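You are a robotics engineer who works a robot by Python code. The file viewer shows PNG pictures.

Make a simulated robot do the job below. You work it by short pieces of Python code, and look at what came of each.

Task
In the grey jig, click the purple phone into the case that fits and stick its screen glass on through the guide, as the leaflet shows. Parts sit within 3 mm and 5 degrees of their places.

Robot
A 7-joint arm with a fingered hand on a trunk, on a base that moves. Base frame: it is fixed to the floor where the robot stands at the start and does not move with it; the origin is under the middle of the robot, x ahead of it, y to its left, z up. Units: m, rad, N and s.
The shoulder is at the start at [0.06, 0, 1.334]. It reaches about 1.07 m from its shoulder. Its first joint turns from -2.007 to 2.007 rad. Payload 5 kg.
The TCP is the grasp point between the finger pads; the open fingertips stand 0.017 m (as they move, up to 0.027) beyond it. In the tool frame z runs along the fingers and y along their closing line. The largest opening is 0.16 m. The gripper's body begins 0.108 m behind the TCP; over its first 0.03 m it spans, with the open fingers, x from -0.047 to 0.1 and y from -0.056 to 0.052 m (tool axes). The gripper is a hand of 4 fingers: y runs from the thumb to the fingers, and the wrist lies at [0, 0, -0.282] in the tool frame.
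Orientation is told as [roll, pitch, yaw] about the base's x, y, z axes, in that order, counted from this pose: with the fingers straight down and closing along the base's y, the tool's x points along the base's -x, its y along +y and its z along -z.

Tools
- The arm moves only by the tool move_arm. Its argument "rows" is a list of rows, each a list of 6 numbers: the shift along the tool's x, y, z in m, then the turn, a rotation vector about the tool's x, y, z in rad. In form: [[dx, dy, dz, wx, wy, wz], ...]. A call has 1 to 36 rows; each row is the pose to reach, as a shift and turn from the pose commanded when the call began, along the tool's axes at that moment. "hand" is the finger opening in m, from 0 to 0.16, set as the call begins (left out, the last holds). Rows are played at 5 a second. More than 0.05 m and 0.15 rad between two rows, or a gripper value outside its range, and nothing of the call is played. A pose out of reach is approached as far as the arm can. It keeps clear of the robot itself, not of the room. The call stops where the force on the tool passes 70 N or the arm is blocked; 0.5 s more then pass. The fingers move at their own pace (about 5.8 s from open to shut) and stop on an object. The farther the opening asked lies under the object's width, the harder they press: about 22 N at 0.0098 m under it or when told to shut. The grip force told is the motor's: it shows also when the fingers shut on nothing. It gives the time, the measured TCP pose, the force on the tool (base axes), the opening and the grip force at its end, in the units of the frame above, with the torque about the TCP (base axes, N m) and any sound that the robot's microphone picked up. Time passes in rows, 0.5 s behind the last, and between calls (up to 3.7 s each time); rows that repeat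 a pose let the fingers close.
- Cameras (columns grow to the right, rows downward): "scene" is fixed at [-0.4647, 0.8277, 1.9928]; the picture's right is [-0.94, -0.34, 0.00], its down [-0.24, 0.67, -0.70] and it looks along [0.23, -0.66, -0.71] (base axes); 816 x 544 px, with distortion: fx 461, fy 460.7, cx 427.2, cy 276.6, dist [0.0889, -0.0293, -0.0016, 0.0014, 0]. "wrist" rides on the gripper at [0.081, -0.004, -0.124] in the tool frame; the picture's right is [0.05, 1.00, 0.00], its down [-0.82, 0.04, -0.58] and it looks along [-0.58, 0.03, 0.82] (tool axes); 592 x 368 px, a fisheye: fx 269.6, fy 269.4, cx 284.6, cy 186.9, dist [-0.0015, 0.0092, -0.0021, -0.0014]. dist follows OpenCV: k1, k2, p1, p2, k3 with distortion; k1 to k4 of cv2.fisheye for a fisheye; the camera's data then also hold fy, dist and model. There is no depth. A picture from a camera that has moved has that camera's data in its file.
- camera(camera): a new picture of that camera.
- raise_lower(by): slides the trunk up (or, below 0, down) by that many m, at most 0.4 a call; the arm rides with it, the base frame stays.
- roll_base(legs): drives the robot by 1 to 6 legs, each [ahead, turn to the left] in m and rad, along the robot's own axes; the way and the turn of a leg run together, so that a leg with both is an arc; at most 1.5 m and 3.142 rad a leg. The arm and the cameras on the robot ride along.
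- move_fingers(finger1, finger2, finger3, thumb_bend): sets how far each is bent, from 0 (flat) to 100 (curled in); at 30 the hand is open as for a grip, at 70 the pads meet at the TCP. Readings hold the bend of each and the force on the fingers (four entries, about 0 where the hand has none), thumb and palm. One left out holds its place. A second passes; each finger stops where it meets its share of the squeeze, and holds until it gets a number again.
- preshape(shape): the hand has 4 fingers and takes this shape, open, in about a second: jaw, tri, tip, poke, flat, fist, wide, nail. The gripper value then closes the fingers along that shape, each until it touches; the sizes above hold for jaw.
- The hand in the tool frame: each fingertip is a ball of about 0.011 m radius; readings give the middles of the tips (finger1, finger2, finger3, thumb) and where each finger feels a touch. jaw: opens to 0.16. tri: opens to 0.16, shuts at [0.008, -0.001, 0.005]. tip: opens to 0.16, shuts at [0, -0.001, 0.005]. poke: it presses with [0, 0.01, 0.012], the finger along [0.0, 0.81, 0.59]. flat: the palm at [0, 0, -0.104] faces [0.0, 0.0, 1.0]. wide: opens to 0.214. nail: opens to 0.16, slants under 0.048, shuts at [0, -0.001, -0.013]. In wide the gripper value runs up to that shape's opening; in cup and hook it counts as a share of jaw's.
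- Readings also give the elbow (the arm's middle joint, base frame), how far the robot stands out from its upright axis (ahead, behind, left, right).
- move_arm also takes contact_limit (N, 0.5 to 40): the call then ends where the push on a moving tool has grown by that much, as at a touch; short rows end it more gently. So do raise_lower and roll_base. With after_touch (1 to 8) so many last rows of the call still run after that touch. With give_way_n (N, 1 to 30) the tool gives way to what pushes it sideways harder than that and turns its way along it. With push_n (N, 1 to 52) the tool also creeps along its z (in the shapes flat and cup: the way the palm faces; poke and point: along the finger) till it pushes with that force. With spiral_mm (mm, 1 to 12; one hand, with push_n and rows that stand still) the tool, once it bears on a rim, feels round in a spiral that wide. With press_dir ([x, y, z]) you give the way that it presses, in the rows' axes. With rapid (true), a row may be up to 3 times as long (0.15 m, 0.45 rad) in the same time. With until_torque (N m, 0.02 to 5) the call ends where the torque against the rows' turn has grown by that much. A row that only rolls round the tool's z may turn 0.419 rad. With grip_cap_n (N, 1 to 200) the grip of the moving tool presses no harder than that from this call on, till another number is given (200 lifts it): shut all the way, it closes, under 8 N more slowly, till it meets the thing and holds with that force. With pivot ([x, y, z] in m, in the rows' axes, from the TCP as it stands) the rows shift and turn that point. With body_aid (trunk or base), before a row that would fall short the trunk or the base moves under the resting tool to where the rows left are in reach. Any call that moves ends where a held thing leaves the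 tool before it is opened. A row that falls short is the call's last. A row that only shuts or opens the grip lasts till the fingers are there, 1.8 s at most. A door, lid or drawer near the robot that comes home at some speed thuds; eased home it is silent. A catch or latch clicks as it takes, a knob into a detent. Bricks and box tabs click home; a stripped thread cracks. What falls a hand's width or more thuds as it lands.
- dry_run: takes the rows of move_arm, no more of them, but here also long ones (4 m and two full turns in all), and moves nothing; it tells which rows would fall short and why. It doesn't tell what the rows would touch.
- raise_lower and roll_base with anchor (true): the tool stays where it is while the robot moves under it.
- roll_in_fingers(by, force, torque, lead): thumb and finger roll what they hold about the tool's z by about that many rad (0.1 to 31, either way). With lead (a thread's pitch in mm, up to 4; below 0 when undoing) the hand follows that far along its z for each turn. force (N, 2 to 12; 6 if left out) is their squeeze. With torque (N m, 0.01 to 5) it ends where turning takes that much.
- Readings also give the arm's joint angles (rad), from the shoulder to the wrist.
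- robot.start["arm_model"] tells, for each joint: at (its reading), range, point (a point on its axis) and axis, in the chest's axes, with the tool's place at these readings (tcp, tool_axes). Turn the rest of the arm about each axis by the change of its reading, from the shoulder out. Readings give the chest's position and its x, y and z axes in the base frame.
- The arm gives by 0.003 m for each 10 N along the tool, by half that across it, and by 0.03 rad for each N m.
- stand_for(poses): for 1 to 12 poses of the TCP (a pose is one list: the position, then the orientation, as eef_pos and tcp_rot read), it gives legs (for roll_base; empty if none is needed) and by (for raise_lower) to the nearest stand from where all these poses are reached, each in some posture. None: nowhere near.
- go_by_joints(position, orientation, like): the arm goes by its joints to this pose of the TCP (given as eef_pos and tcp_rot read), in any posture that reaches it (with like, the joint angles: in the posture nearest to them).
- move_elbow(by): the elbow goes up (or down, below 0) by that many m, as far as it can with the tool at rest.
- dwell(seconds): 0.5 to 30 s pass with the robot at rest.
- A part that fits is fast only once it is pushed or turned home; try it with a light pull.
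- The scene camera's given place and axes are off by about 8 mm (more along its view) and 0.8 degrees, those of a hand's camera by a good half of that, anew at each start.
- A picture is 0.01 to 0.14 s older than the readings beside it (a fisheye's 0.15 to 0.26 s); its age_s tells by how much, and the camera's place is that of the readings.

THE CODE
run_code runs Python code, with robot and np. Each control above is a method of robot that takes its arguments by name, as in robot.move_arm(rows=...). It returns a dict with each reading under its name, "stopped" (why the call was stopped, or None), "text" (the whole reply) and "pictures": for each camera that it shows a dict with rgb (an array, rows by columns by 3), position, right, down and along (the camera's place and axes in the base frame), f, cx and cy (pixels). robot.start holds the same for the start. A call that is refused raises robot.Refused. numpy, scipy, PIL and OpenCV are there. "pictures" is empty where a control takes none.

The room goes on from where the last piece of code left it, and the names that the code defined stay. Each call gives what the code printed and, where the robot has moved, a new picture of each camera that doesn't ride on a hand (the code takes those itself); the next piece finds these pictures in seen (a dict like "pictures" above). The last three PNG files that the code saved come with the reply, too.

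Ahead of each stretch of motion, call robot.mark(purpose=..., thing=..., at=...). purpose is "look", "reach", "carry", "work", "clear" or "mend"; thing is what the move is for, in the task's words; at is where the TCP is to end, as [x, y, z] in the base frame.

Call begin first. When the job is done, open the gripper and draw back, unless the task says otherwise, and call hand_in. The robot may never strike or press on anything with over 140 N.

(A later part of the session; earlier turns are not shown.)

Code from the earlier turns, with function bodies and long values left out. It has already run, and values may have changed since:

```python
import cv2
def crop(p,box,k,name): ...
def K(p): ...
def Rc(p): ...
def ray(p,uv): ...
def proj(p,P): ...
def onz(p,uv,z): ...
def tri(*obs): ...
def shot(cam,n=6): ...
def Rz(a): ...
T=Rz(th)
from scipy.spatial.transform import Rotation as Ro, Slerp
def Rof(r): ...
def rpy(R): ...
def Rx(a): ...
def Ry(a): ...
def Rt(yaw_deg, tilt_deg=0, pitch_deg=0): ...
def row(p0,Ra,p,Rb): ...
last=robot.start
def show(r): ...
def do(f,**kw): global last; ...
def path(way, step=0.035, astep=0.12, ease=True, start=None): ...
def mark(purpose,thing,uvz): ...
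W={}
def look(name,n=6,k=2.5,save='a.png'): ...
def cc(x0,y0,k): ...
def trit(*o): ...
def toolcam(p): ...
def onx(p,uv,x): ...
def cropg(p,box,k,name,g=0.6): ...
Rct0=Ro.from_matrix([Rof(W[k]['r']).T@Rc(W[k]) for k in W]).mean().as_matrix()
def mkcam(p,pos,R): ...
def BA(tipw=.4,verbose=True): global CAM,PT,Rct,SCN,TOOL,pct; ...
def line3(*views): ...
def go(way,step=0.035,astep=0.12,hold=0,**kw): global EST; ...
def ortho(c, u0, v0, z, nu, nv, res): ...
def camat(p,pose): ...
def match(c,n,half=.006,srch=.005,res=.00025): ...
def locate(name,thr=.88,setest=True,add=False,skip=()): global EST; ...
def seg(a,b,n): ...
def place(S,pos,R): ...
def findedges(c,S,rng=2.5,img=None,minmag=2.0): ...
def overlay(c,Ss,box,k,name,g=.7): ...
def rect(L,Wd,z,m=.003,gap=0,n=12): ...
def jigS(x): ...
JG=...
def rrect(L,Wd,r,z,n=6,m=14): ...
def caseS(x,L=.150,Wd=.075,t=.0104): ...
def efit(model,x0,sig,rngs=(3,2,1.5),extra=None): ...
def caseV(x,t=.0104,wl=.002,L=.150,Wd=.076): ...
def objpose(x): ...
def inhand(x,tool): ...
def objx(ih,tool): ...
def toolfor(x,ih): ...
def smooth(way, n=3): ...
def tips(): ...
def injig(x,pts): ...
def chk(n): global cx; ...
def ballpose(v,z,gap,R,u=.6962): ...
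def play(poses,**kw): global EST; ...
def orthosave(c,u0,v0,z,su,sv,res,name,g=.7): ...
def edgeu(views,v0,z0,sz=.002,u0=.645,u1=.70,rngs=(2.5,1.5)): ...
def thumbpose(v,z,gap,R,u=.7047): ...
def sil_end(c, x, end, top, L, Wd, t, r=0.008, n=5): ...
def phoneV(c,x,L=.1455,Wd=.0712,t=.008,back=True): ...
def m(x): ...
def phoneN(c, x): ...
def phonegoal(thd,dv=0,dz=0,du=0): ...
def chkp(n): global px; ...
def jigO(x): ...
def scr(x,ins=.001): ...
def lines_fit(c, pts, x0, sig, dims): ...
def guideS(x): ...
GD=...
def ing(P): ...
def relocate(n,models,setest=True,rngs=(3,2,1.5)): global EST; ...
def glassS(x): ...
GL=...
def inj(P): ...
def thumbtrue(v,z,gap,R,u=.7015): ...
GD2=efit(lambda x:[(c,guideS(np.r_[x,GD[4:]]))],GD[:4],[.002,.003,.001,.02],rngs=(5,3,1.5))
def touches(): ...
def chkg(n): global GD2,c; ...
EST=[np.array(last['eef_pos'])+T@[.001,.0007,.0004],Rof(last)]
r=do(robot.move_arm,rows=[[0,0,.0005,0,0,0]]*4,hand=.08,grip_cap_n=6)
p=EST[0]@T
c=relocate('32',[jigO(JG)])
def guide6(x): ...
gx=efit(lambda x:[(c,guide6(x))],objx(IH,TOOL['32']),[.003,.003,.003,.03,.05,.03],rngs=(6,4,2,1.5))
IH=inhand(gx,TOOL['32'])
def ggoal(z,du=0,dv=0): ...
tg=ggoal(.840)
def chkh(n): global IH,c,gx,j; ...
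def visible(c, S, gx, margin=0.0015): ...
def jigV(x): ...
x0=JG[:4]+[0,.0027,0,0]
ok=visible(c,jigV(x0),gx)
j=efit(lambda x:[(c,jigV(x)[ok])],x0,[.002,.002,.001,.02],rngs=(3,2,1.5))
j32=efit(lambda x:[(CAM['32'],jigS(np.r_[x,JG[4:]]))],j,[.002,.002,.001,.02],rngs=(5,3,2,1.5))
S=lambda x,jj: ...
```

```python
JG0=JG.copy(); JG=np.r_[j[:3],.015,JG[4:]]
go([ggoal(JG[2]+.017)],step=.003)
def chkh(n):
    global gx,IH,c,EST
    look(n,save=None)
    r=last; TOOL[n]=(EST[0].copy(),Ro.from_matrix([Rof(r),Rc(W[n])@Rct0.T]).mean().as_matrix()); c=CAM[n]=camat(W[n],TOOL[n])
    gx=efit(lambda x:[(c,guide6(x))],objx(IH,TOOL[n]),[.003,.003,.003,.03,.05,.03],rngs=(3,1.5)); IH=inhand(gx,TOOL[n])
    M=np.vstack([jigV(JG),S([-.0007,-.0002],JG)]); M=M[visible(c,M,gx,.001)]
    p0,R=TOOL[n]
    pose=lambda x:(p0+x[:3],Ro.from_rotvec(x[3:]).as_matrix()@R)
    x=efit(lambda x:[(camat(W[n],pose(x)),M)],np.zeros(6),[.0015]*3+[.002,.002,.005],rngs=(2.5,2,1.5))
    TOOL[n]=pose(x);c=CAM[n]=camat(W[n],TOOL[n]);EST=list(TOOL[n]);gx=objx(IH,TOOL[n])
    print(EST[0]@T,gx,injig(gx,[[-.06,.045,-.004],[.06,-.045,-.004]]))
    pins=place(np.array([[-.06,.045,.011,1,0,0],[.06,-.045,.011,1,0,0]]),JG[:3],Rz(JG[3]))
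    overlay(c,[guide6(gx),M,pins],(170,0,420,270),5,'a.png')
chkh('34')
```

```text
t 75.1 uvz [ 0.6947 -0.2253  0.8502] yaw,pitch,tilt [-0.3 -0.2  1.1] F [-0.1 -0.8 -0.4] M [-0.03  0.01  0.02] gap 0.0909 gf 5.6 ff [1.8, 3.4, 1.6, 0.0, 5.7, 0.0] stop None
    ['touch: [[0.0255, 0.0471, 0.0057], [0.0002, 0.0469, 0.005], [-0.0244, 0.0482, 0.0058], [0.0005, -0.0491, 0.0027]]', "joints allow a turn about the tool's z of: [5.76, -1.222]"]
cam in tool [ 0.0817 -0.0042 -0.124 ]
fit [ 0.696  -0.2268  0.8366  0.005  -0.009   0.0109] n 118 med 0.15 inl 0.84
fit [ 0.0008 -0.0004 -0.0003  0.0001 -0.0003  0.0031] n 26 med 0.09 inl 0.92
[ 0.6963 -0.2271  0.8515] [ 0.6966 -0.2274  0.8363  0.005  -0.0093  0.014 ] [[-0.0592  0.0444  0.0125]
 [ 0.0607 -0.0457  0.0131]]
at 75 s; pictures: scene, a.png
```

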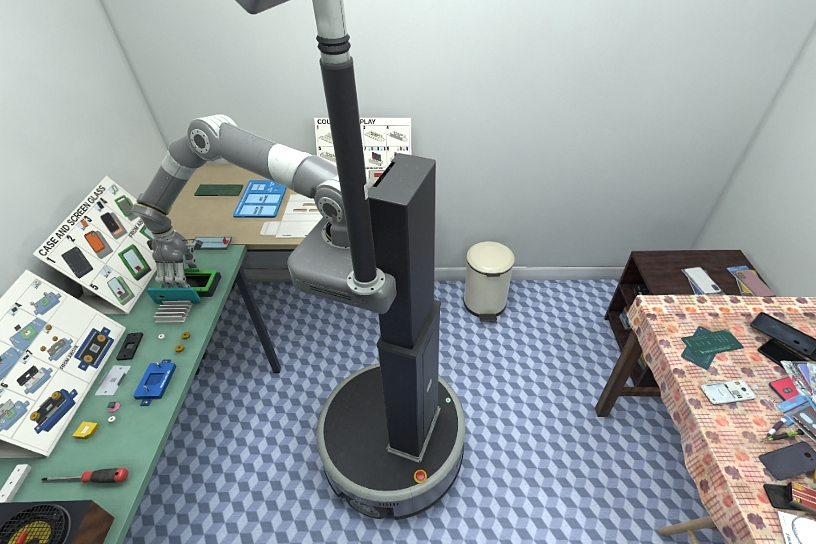

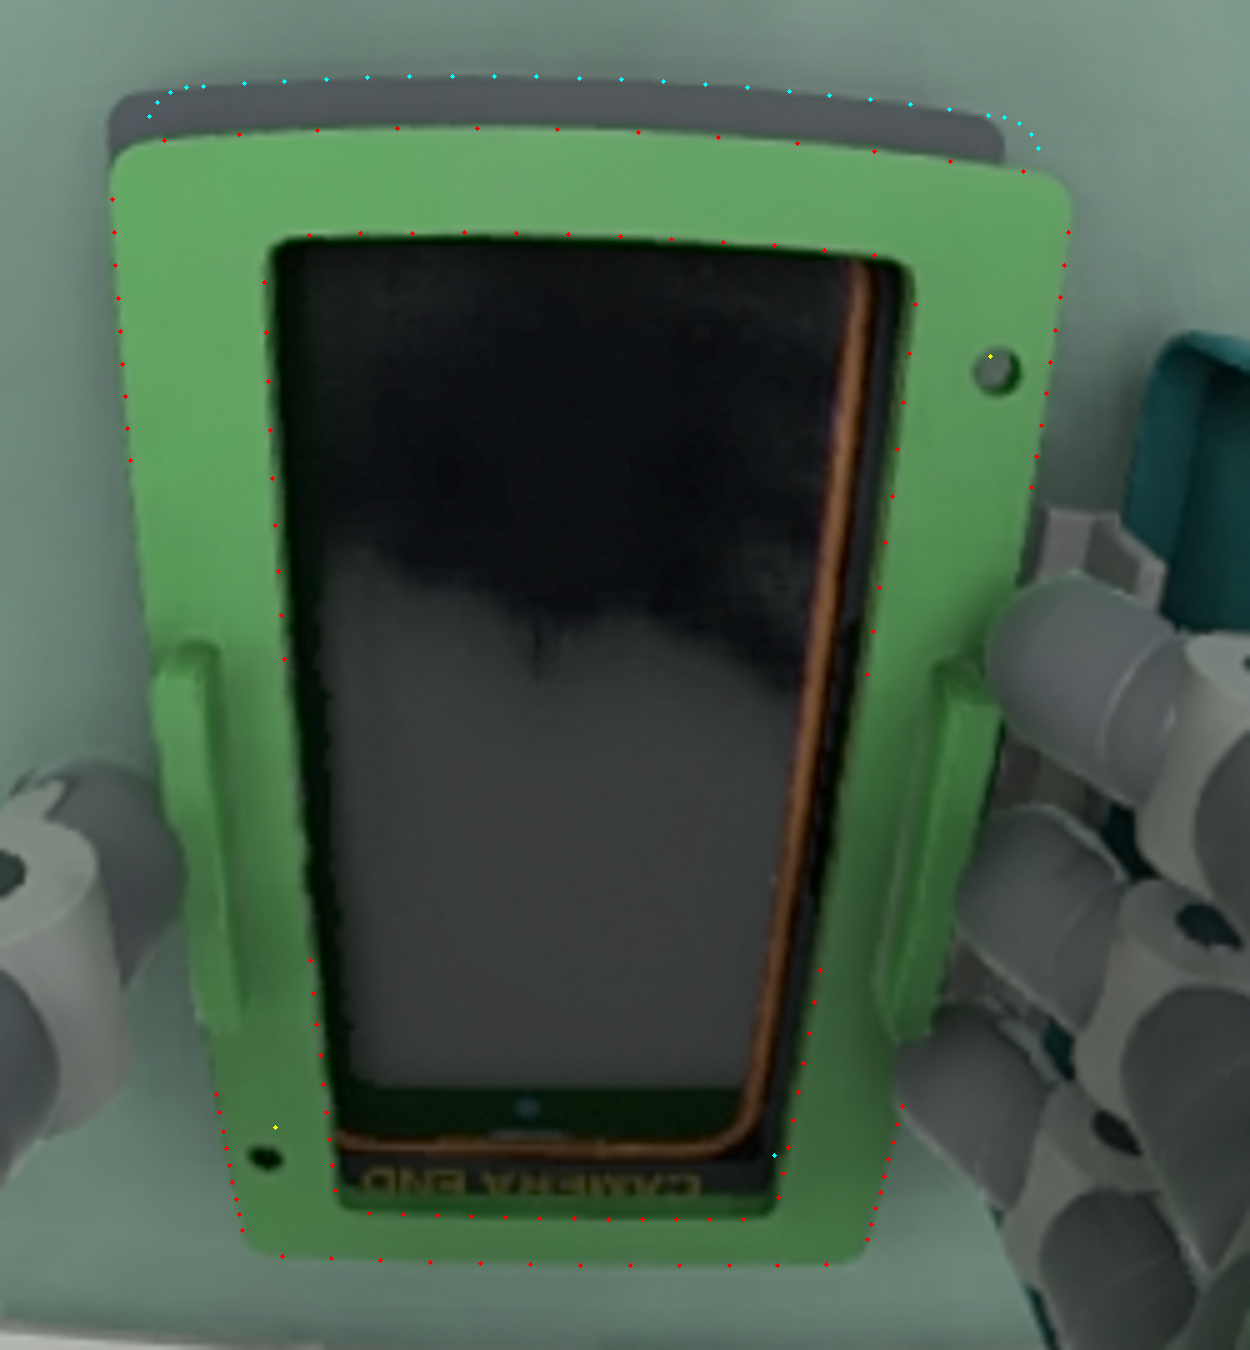

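```python
ps=[robot.camera(camera='wrist')['pictures']['wrist'] for i in range(4)]
print([p['age_s'] for p in ps],W['34']['age_s'],W['33']['age_s'])
g=lambda a:cv2.cvtColor(a.astype(np.float32),cv2.COLOR_RGB2GRAY)
for p in ps: print(cv2.phaseCorrelate(g(W['34']['f32'])[40:230,10:170],g(p['rgb'])[40:230,10:170]),np.abs(p['rgb']-W['34']['f32']).mean())
JG=JG0.copy()
locate('34',skip=[k for k in PT if k[0] in 'gpn' and k!='gear'])
def S2_(side,jj): return place(seg([-.06,side,0],[.06,side,0],30),jj[:3],Rz(jj[3]))
CS=efit(lambda x:[(CAM[v],place(rect(x[4],x[5],0,.014,n=14),x[:3],Rz(x[3]))) for v in('26',)],np.r_[JG[:4]+[-.0005,-.0005,0,0],.1496,.0755],[.002,.002,.00001,.01,.001,.001],rngs=(1.5,1.2))
j26=efit(lambda x:[(CAM['26'],jigO(x))],JG[:4],[.002,.002,.002,.01])
```

```text
[0.234, 0.234, 0.234, 0.234] 0.234 0.217
((-0.0017843980265013215, -0.016630539823324852), 0.9968288554499547) 1.2781209
((0.0021623044587357754, 0.011266770367484469), 0.9931515936429302) 2.570889
((-0.004599600259894032, -0.010679749763042423), 0.9935312326376636) 0.7099942
((0.0028104474941130775, 0.004977860144151691), 0.9964783435066541) 4.098478
located [ 0.6963 -0.2249  0.8511] [ 0.12 -0.23  1.07] vs reading [0.0019 0.0004 0.0003] {'lfR': 0.3, 'gear': 0.2, 'wgear': 0.2}
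fit [ 0.6961 -0.2305  0.8203  0.018   0.1492  0.0752] n 68 med 0.17 inl 1.0
fit [ 0.6965 -0.2298  0.8203  0.0185] n 54 med 0.16 inl 0.96
at 75 s; pictures: none, as the robot has not moved
```

```python
JG[3]=.0177
def caseO(): return place(np.vstack([rect(CS[4],CS[5],0,.014,n=16)]),CS[:3],Rz(CS[3]-.0008))
def chkh(n,new=True):
    global gx,IH,c,EST
    if new: look(n,save=None)
    c=locate(n,skip=[k for k in PT if k[0] in 'gpn' and k!='gear'])
    gx=efit(lambda x:[(c,guide6(x))],objx(IH,TOOL[n]),[.003,.003,.003,.03,.05,.03],rngs=(3,1.5)); IH=inhand(gx,TOOL[n])
    M=np.vstack([jigV(JG),caseO()]); M=M[visible(c,M,gx,.001)]
    p0,R=TOOL[n]
    pose=lambda x:(p0+x[:3],Ro.from_rotvec(x[3:]).as_matrix()@R)
    x=efit(lambda x:[(camat(W[n],pose(x)),M)],np.zeros(6),[.001]*3+[.002,.002,.005],rngs=(2.5,2,1.5))
    TOOL[n]=pose(x);c=CAM[n]=camat(W[n],TOOL[n]);EST=list(TOOL[n]);gx=objx(IH,TOOL[n])
    print(EST[0]@T,gx,injig(gx,[[-.06,.045,-.004],[.06,-.045,-.004]]))
    pins=place(np.array([[-.06,.045,.011,1,0,0],[.06,-.045,.011,1,0,0]]),JG[:3],Rz(JG[3]))
    overlay(c,[guide6(gx),M,pins],(170,0,420,270),5,'a.png')
chkh('34',False)
```

```text
located [ 0.6963 -0.2249  0.8511] [ 0.12 -0.23  1.07] vs reading [0.0019 0.0004 0.0003] {'lfR': 0.3, 'gear': 0.2, 'wgear': 0.2}
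fit [ 0.6965 -0.2252  0.8359  0.0042 -0.0095  0.017 ] n 118 med 0.16 inl 0.84
fit [ 0.0008 -0.0002  0.0001 -0.0003 -0.0007  0.0006] n 69 med 0.13 inl 0.96
[ 0.6969 -0.2253  0.8512] [ 0.6972 -0.2257  0.836   0.0037 -0.0101  0.0175] [[-0.0592  0.0491  0.0112]
 [ 0.0608 -0.0409  0.0121]]
at 75 s; pictures: a.png
```

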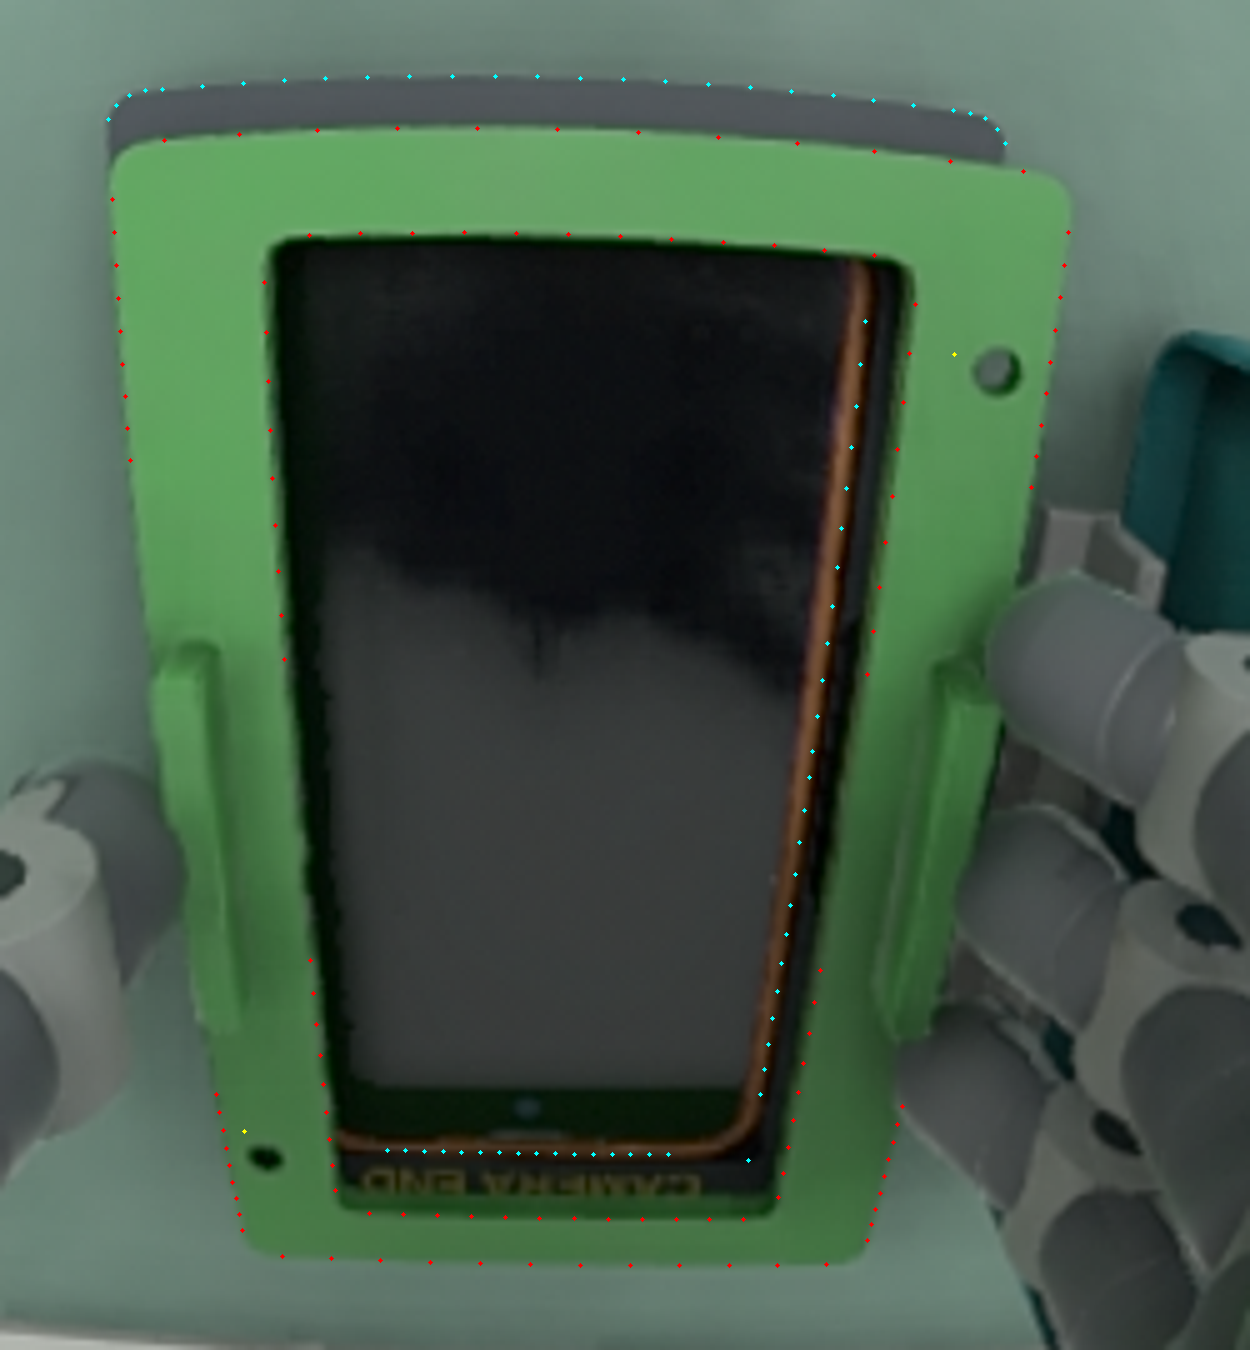

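```python
p=EST[0]@T
mark('mend','the guide',p+[-.0008,-.0042,.0004])
go([(p+[-.0008,-.0042,.0004],EST[1])],step=.0025,hold=1)
chkh('35')
```

```text
t 75.9 uvz [ 0.6933 -0.23    0.8517] yaw,pitch,tilt [-0.1 -0.3  1. ] F [ 0.2 -0.5 -0.4] M [-0.04 -0.01  0.01] gap 0.0909 gf 5.9 ff [1.8, 2.2, 1.6, 0.1, 5.5, 0.1] stop None
    ['touch: [[0.026, 0.0467, 0.0059], [-0.0002, 0.0466, 0.0056], [-0.0242, 0.0484, 0.0069], [-0.0002, -0.0494, 0.0038]]', "joints allow a turn about the tool's z of: [5.76, -1.222]"]
cam in tool [ 0.0799 -0.0033 -0.1222]
located [ 0.6955 -0.2285  0.8513] [-0.19 -0.15  1.2 ] vs reading [ 0.0017  0.0011 -0.    ] {'lfR': 0.1, 'gear': 0.4, 'wgear': 0.3}
fit [ 0.6956 -0.2288  0.836   0.008  -0.0013  0.0122] n 119 med 0.14 inl 0.94
fit [ 0.0004  0.0001  0.002   0.0006 -0.001  -0.0019] n 64 med 0.13 inl 0.97
[ 0.6959 -0.2285  0.8533] [ 0.696  -0.2288  0.838   0.0082 -0.0024  0.0103] [[-0.0601  0.0465  0.0139]
 [ 0.0592 -0.0444  0.0135]]
at 76 s; pictures: scene, a.png
```

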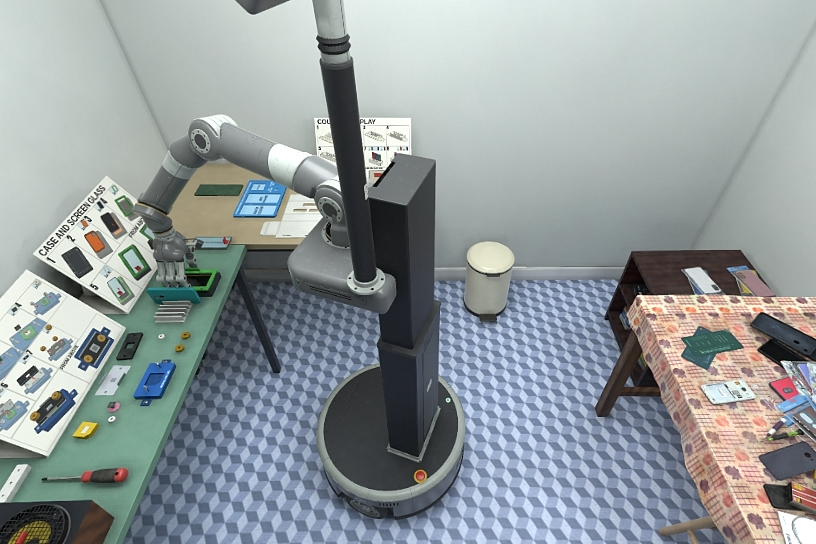

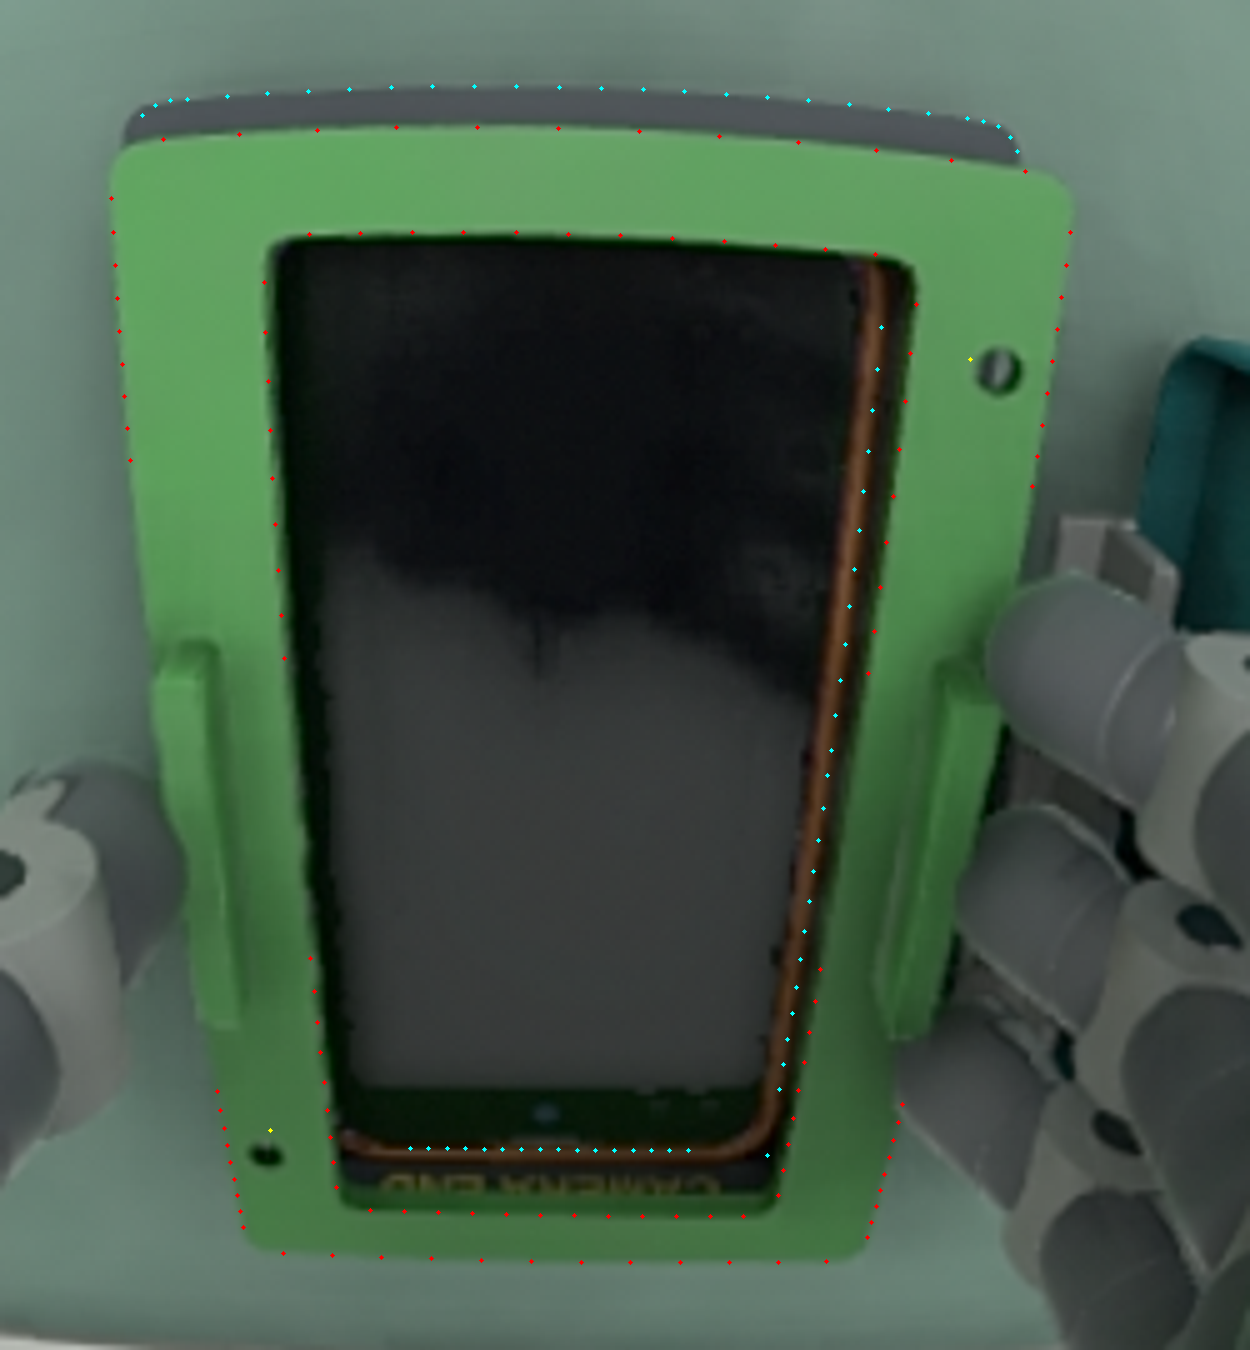

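```python
def chkh(n,new=True):
    global gx,IH,c,EST
    if new: look(n,save=None)
    c=locate(n,skip=[k for k in PT if k[0] in 'gpn' and k!='gear'])
    gx=efit(lambda x:[(c,guide6(x))],objx(IH,TOOL[n]),[.003,.003,.003,.03,.05,.03],rngs=(3,1.5)); IH=inhand(gx,TOOL[n])
    p0,R=TOOL[n]
    pose=lambda x:(p0+x[:3],Ro.from_rotvec(x[3:]).as_matrix()@R)
    M=jigV(JG); M=M[visible(c,M,gx,.0005)]
    x=efit(lambda x:[(camat(W[n],pose(x)),M)],np.zeros(6),[.001,.001,.0005]+[.001,.001,.004],rngs=(3,2))
    M=np.vstack([jigV(JG),caseO()]); M=M[visible(c,M,gx,.0005)]
    x=efit(lambda x:[(camat(W[n],pose(x)),M)],x,[.001,.001,.0005]+[.001,.001,.004],rngs=(1.3,1.2))
    TOOL[n]=pose(x);c=CAM[n]=camat(W[n],TOOL[n]);EST=list(TOOL[n]);gx=objx(IH,TOOL[n])
    print(EST[0]@T,gx,injig(gx,[[-.06,.045,-.004],[.06,-.045,-.004]]))
    pins=place(np.array([[-.06,.045,.011,1,0,0],[.06,-.045,.011,1,0,0]]),JG[:3],Rz(JG[3]))
    overlay(c,[guide6(gx),M,pins],(170,0,420,270),5,'a.png')
chkh('35',False)
```

```text
located [ 0.6955 -0.2285  0.8513] [-0.19 -0.15  1.2 ] vs reading [ 0.0017  0.0011 -0.    ] {'lfR': 0.1, 'gear': 0.4, 'wgear': 0.3}
fit [ 0.6956 -0.2288  0.836   0.0077 -0.0013  0.0123] n 119 med 0.14 inl 0.94
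fit [ 0.0002  0.0006 -0.0001  0.0001 -0.0002 -0.0017] n 29 med 0.13 inl 1.0
fit [ 0.0002  0.0006 -0.0001  0.0002 -0.0003 -0.0021] n 69 med 0.08 inl 1.0
[ 0.6959 -0.228   0.8512] [ 0.696  -0.2282  0.8359  0.0078 -0.0017  0.0102] [[-0.0601  0.047   0.0119]
 [ 0.0592 -0.0439  0.0114]]
at 76 s; pictures: a.png
```

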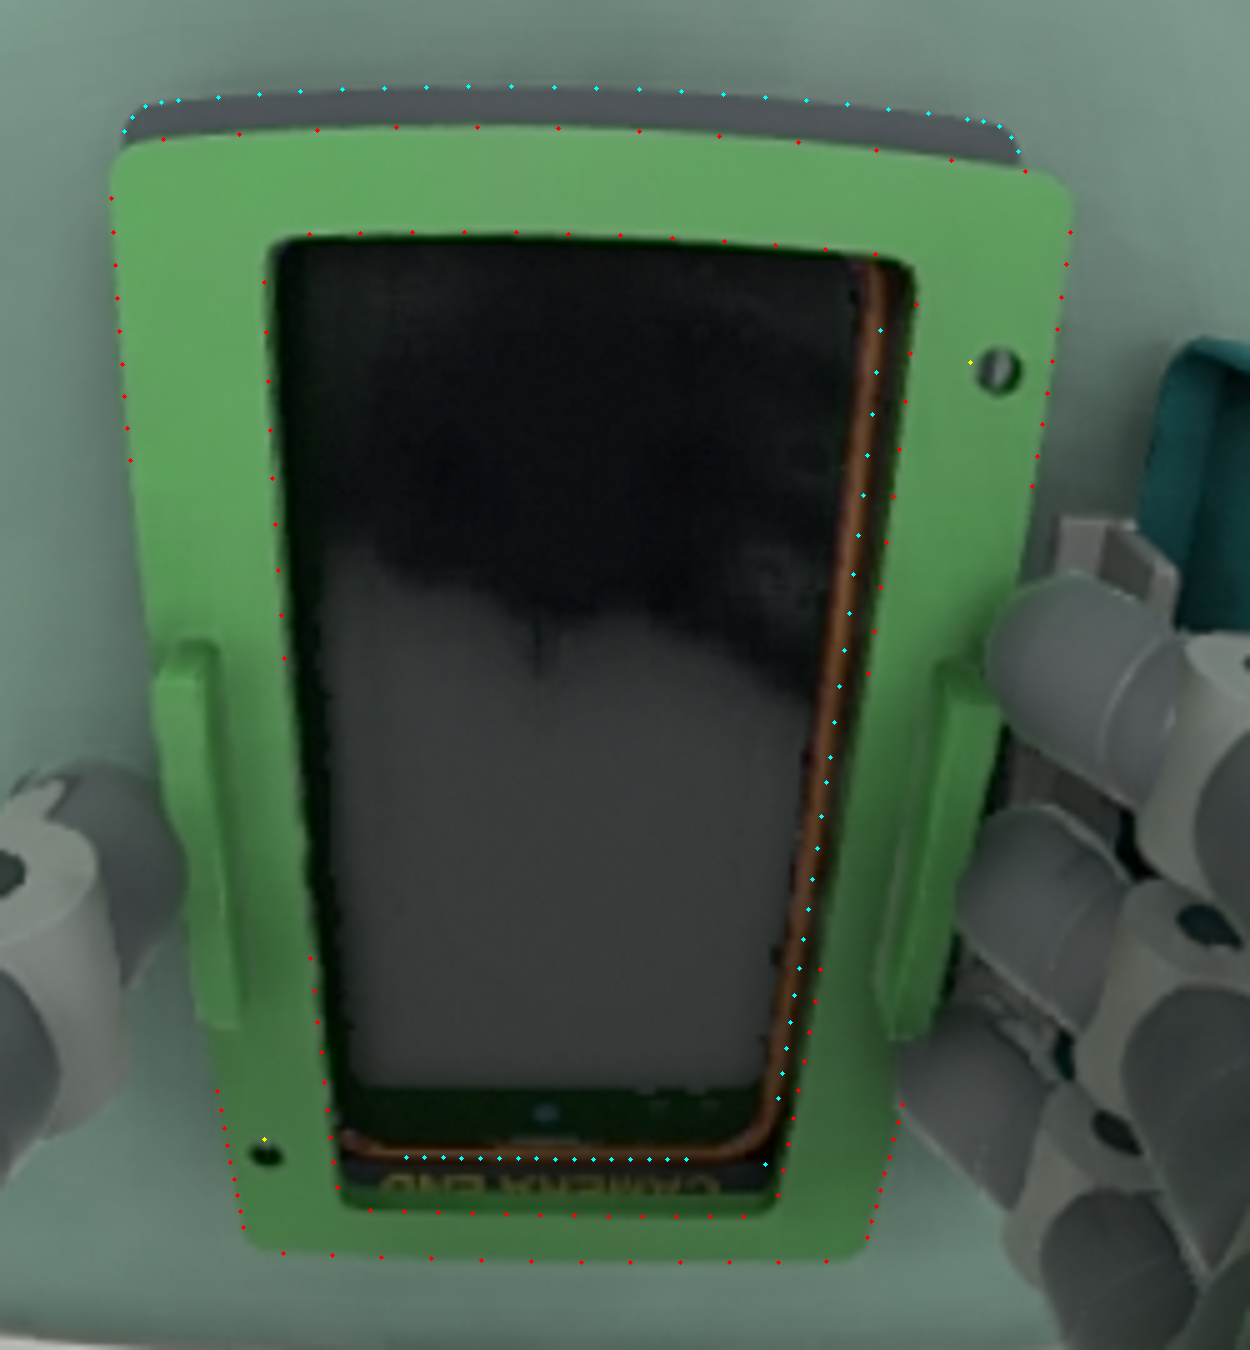

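```python
p=EST[0]@T;R=Rz(.006)@T@Rx(-.005)@T.T@EST[1]
mark('carry','the guide',p+[.0004,-.0013,-.012])
go([(p+[.0004,-.0013,-.0008],R),(p+[.0004,-.0013,-.012],R)],step=.002,astep=.01,contact_limit=4)
chkh('36');print(touches())
```

```text
t 77.8 uvz [ 0.6939 -0.2301  0.841 ] yaw,pitch,tilt [ 0.3 -0.2  1. ] F [ 0.9  0.8 -0.4] M [-0.03 -0.01 -0.06] gap 0.0909 gf 5.5 ff [1.7, 2.3, 2.0, 0.0, 5.4, 0.1] stop None
    ['touch: [[0.0262, 0.0476, 0.0059], [0.0001, 0.0473, 0.0056], [-0.024, 0.0483, 0.0064], [0.0003, -0.0488, 0.004]]', "joints allow a turn about the tool's z of: [5.76, -1.222]"]
cam in tool [ 0.0818 -0.0046 -0.1226]
located [ 0.6965 -0.2303  0.8409] [ 0.21 -0.04  1.17] vs reading [ 0.0031  0.     -0.    ] {'lfR': 0.2, 'gear': 0.2, 'wgear': 0.2}
fit [ 0.6966 -0.2305  0.8255  0.0078 -0.      0.0184] n 118 med 0.13 inl 0.96
fit [ 0.0001  0.0003 -0.0002  0.     -0.0001 -0.0014] n 28 med 0.13 inl 1.0
fit [ 0.0001  0.0003 -0.0003  0.     -0.0001 -0.0016] n 28 med 0.13 inl 1.0
[ 0.6967 -0.2301  0.8406] [ 0.6968 -0.2303  0.8253  0.0078 -0.0001  0.0168] [[-0.0597  0.0445  0.0013]
 [ 0.0602 -0.0456  0.0006]]
[array([ 0.6704, -0.1824,  0.8357]), array([ 0.6965, -0.1826,  0.836 ]), array([ 0.7206, -0.1816,  0.8352]), array([ 0.6965, -0.2788,  0.8356])]
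at 78 s; pictures: scene, a.png
```

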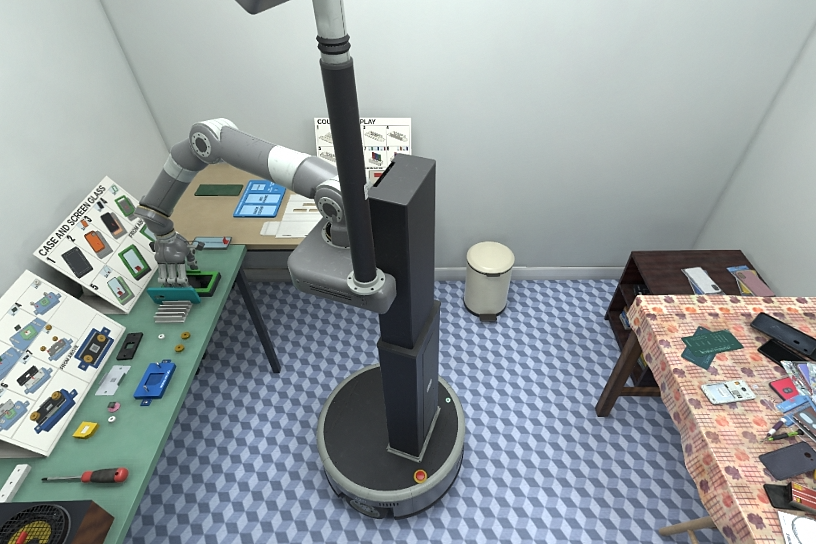

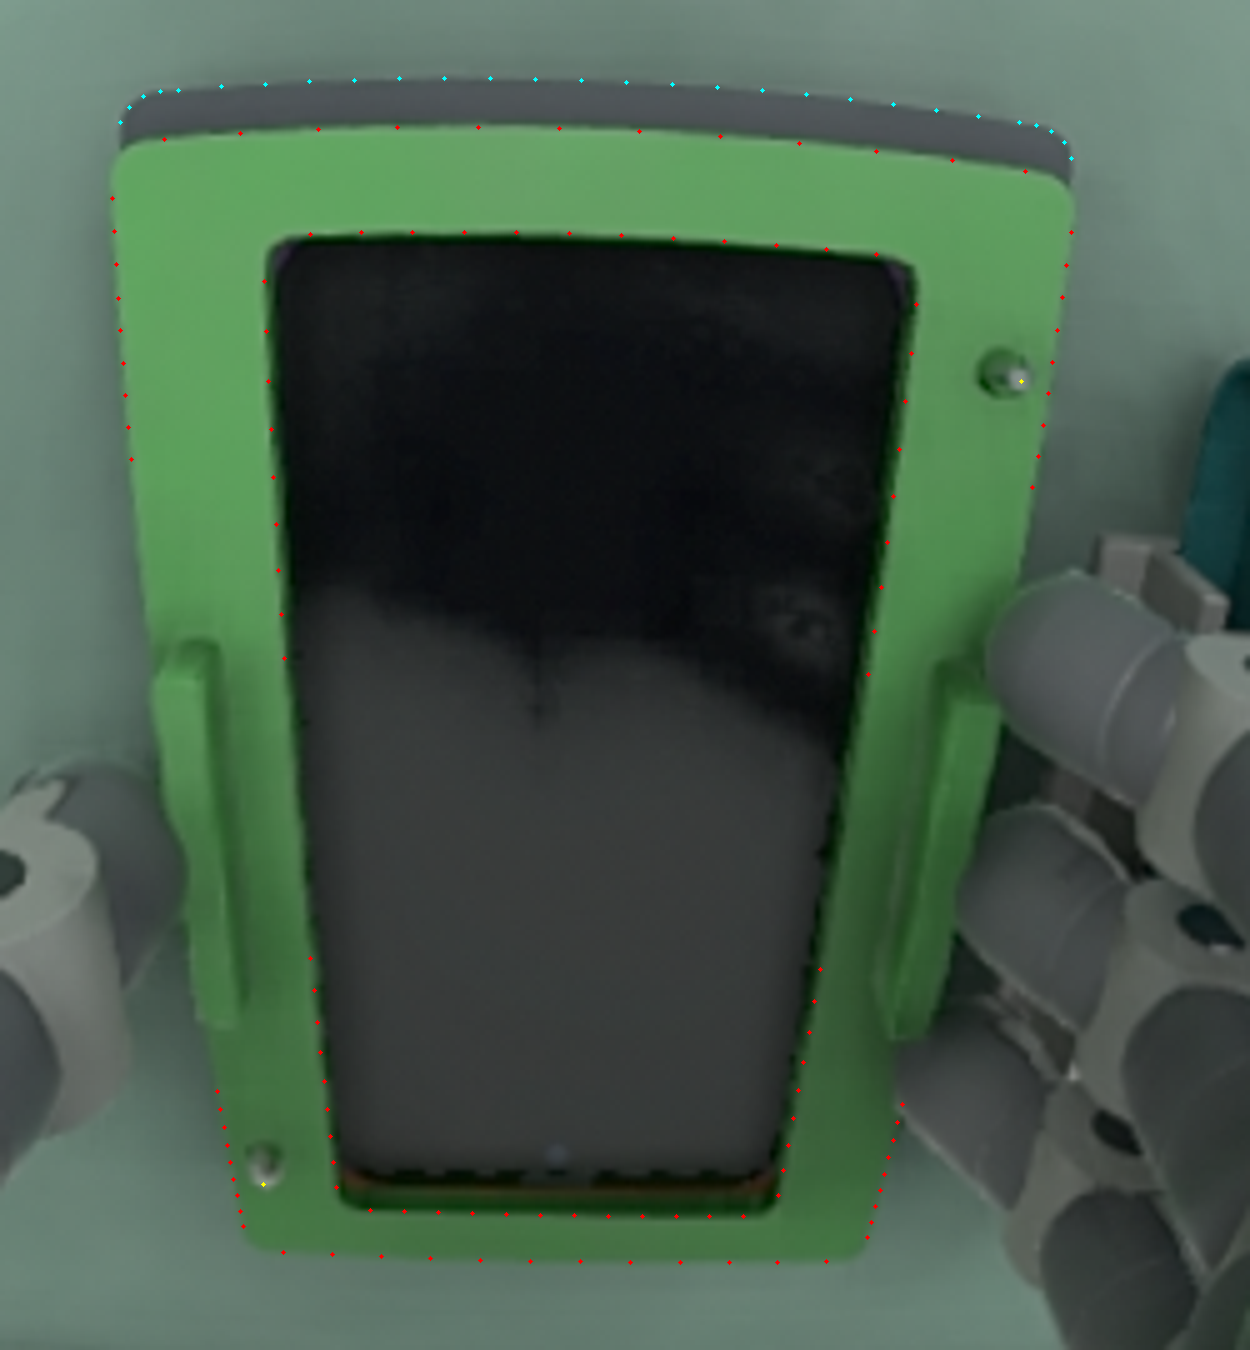

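```python
p=EST[0]@T
mark('work','the guide',p+[0,0,-.002])
go([(p+[0,0,-.0035],EST[1])],step=.0015,contact_limit=4)
print(last.get('touch'))
EST=[T@(p+[0,0,-.002]),Rof(last)]
mark('clear','the guide',[.69,-.26,.905])
play([(p+[0,-.001,-.001],EST[1]),(p+[0,-.0015,0.001],EST[1])]+[(p+[0,-.0015,dz],EST[1]) for dz in(.006,.014,.024)]+[(p+d,Rt(y,1)) for d,y in(([0,-.004,.036],-1),([-.002,-.010,.047],-4),([-.004,-.019,.056],-9),([-.006,-.027,.061],-14),([-.007,-.031,.063],-17))],hand=.100)
look('37');c=locate('37',skip=[k for k in PT if k[0] in 'gpn' and k!='gear'])
```

```text
t 78.9 uvz [ 0.694  -0.2301  0.8407] yaw,pitch,tilt [ 0.3 -0.2  0.9] F [-0.1  0.3  1.9] M [-0.04 -0.02 -0.02] gap 0.0909 gf 6.1 ff [2.1, 2.3, 1.8, 0.0, 5.7, 0.0] stop stopped in row 3: the force on the tool changed by as much as was asked; the commanded pose now lies on the row's line, as far along as the tool got
    ['touch: [[0.0263, 0.0468, 0.0063], [-0.0001, 0.0465, 0.0055], [-0.0242, 0.0478, 0.0058], [0.0008, -0.049, 0.0044]]', "joints allow a turn about the tool's z of: [5.76, -1.222]", "stopped in row 3: the force on the tool changed by as much as was asked; the commanded pose now lies on the row's line, as far along as the tool got"]
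[[0.0263, 0.0468, 0.0063], [-0.0001, 0.0465, 0.0055], [-0.0242, 0.0478, 0.0058], [0.0008, -0.049, 0.0044]]
t 81.3 uvz [ 0.6866 -0.2614  0.9043] yaw,pitch,tilt [-17.   -0.2   0.8] F [-0.2  0.2 -0.2] M [0.02 0.   0.  ] gap 0.0996 gf 0.1 ff [0.1, 0.0, 0.1, 0.0, 0.1, 0.0] stop None
    ["joints allow a turn about the tool's z of: [5.585, -1.396]"]
cam in tool [ 0.0806 -0.0045 -0.1242]
located [ 0.686  -0.2612  0.905 ] [-16.77  -0.09   0.89] vs reading [-0.0007  0.0005  0.    ] {'gear': 0.1, 'wgear': 0.2}
at 81 s; pictures: scene, a.png
```

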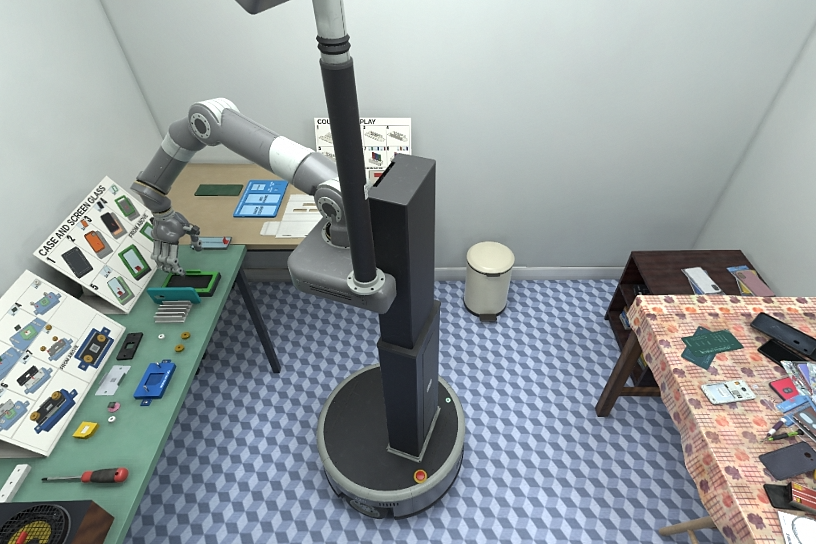

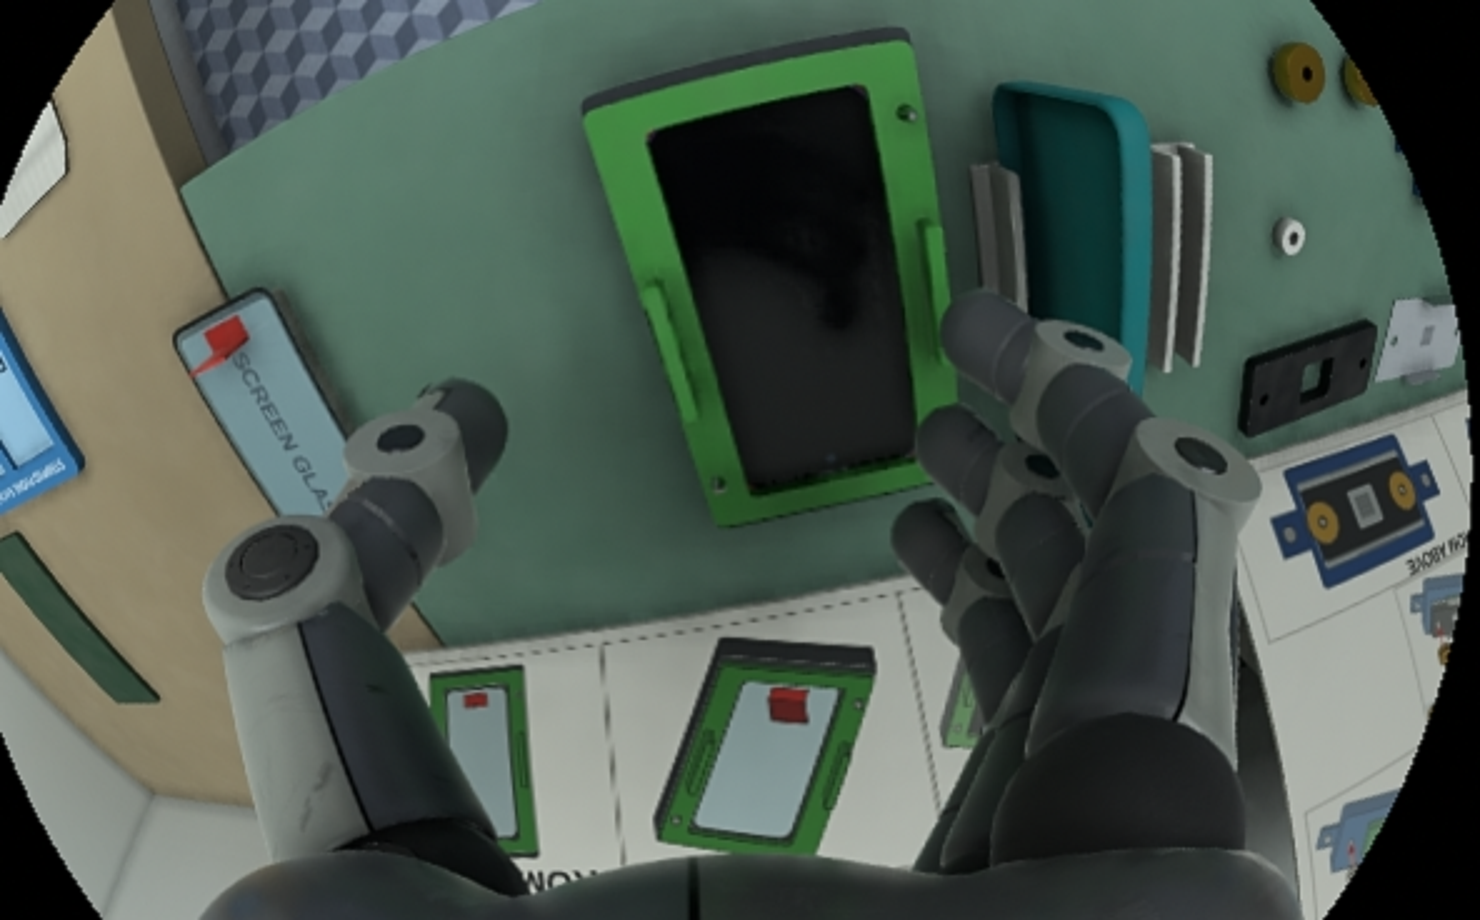

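```python
GP=efit(lambda x:[(c,guide6(x))],np.r_[JG[:3]+[0,0,.0045],0,0,JG[3]],[.003,.003,.003,.02,.02,.02],rngs=(3,1.5))
mark('reach','the screen glass',[.648,-.4574,.835])
do(robot.preshape,shape='tip');print(last['fingertips'])
go(smooth([([.655,-.43,.90],Rt(-80,0)),([.648,-.4574,.865],Rt(-89,0))]),step=.010,astep=.055,hand=.016,hold=1);print(last['fingertips'])
look('38');c=locate('38',skip=[k for k in PT if k[0] in 'gpn' and k!='gear'])
def glass6(x): return place(rect(GL[4],GL[5],0,.012,n=16),x[:3],Rz(x[5])@Ry(x[4])@Rx(x[3]))
gl=efit(lambda x:[(c,glass6(x))],np.r_[GL[:3],0,0,GL[3]],[.003,.003,.002,.003,.003,.03],rngs=(3,2,1.5))
overlay(c,[glass6(gl)],(0,0,592,368),2.5,'a.png')
```

```text
fit [ 0.6934 -0.2308  0.8255 -0.0095 -0.0049  0.0086] n 110 med 0.15 inl 0.89
t 82.2 uvz [ 0.6869 -0.2614  0.9044] yaw,pitch,tilt [-16.8  -0.1   0.9] F [-0.9  0.5  0.2] M [ 0.01 -0.    0.03] gap 0.1591 gf 0.0 ff [0.0, 0.0, 0.0, 0.1, 0.0, 0.1] stop None
[[0.0298, 0.1223, -0.0124], [0.0, 0.0913, 0.0062], [-0.0295, 0.1189, -0.0102], [-0.0005, -0.0888, 0.0047]]
t 87.7 uvz [ 0.649  -0.4575  0.8638] yaw,pitch,tilt [-89.   -0.1  -0.1] F [ 0.1  1.2 -0.1] M [ 0.02 -0.01 -0.01] gap 0.0163 gf 0.0 ff [0.0, 0.1, 0.0, 0.1, 0.0, 0.0] stop None
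    ["joints allow a turn about the tool's z of: [4.363, -2.094]"]
[[0.0305, 0.1249, -0.0149], [-0.0001, 0.0176, 0.0061], [-0.0294, 0.1249, -0.0146], [-0.0003, -0.0201, 0.0037]]
cam in tool [ 0.0808 -0.0031 -0.1226]
located [ 0.6494 -0.4576  0.8637] [-89.    -0.05  -0.12] vs reading [0. 0. 0.] {}
fit [ 0.7024 -0.4593  0.8105  0.0002  0.0014  0.0188] n 62 med 0.14 inl 0.9
at 88 s; pictures: scene, a.png
```

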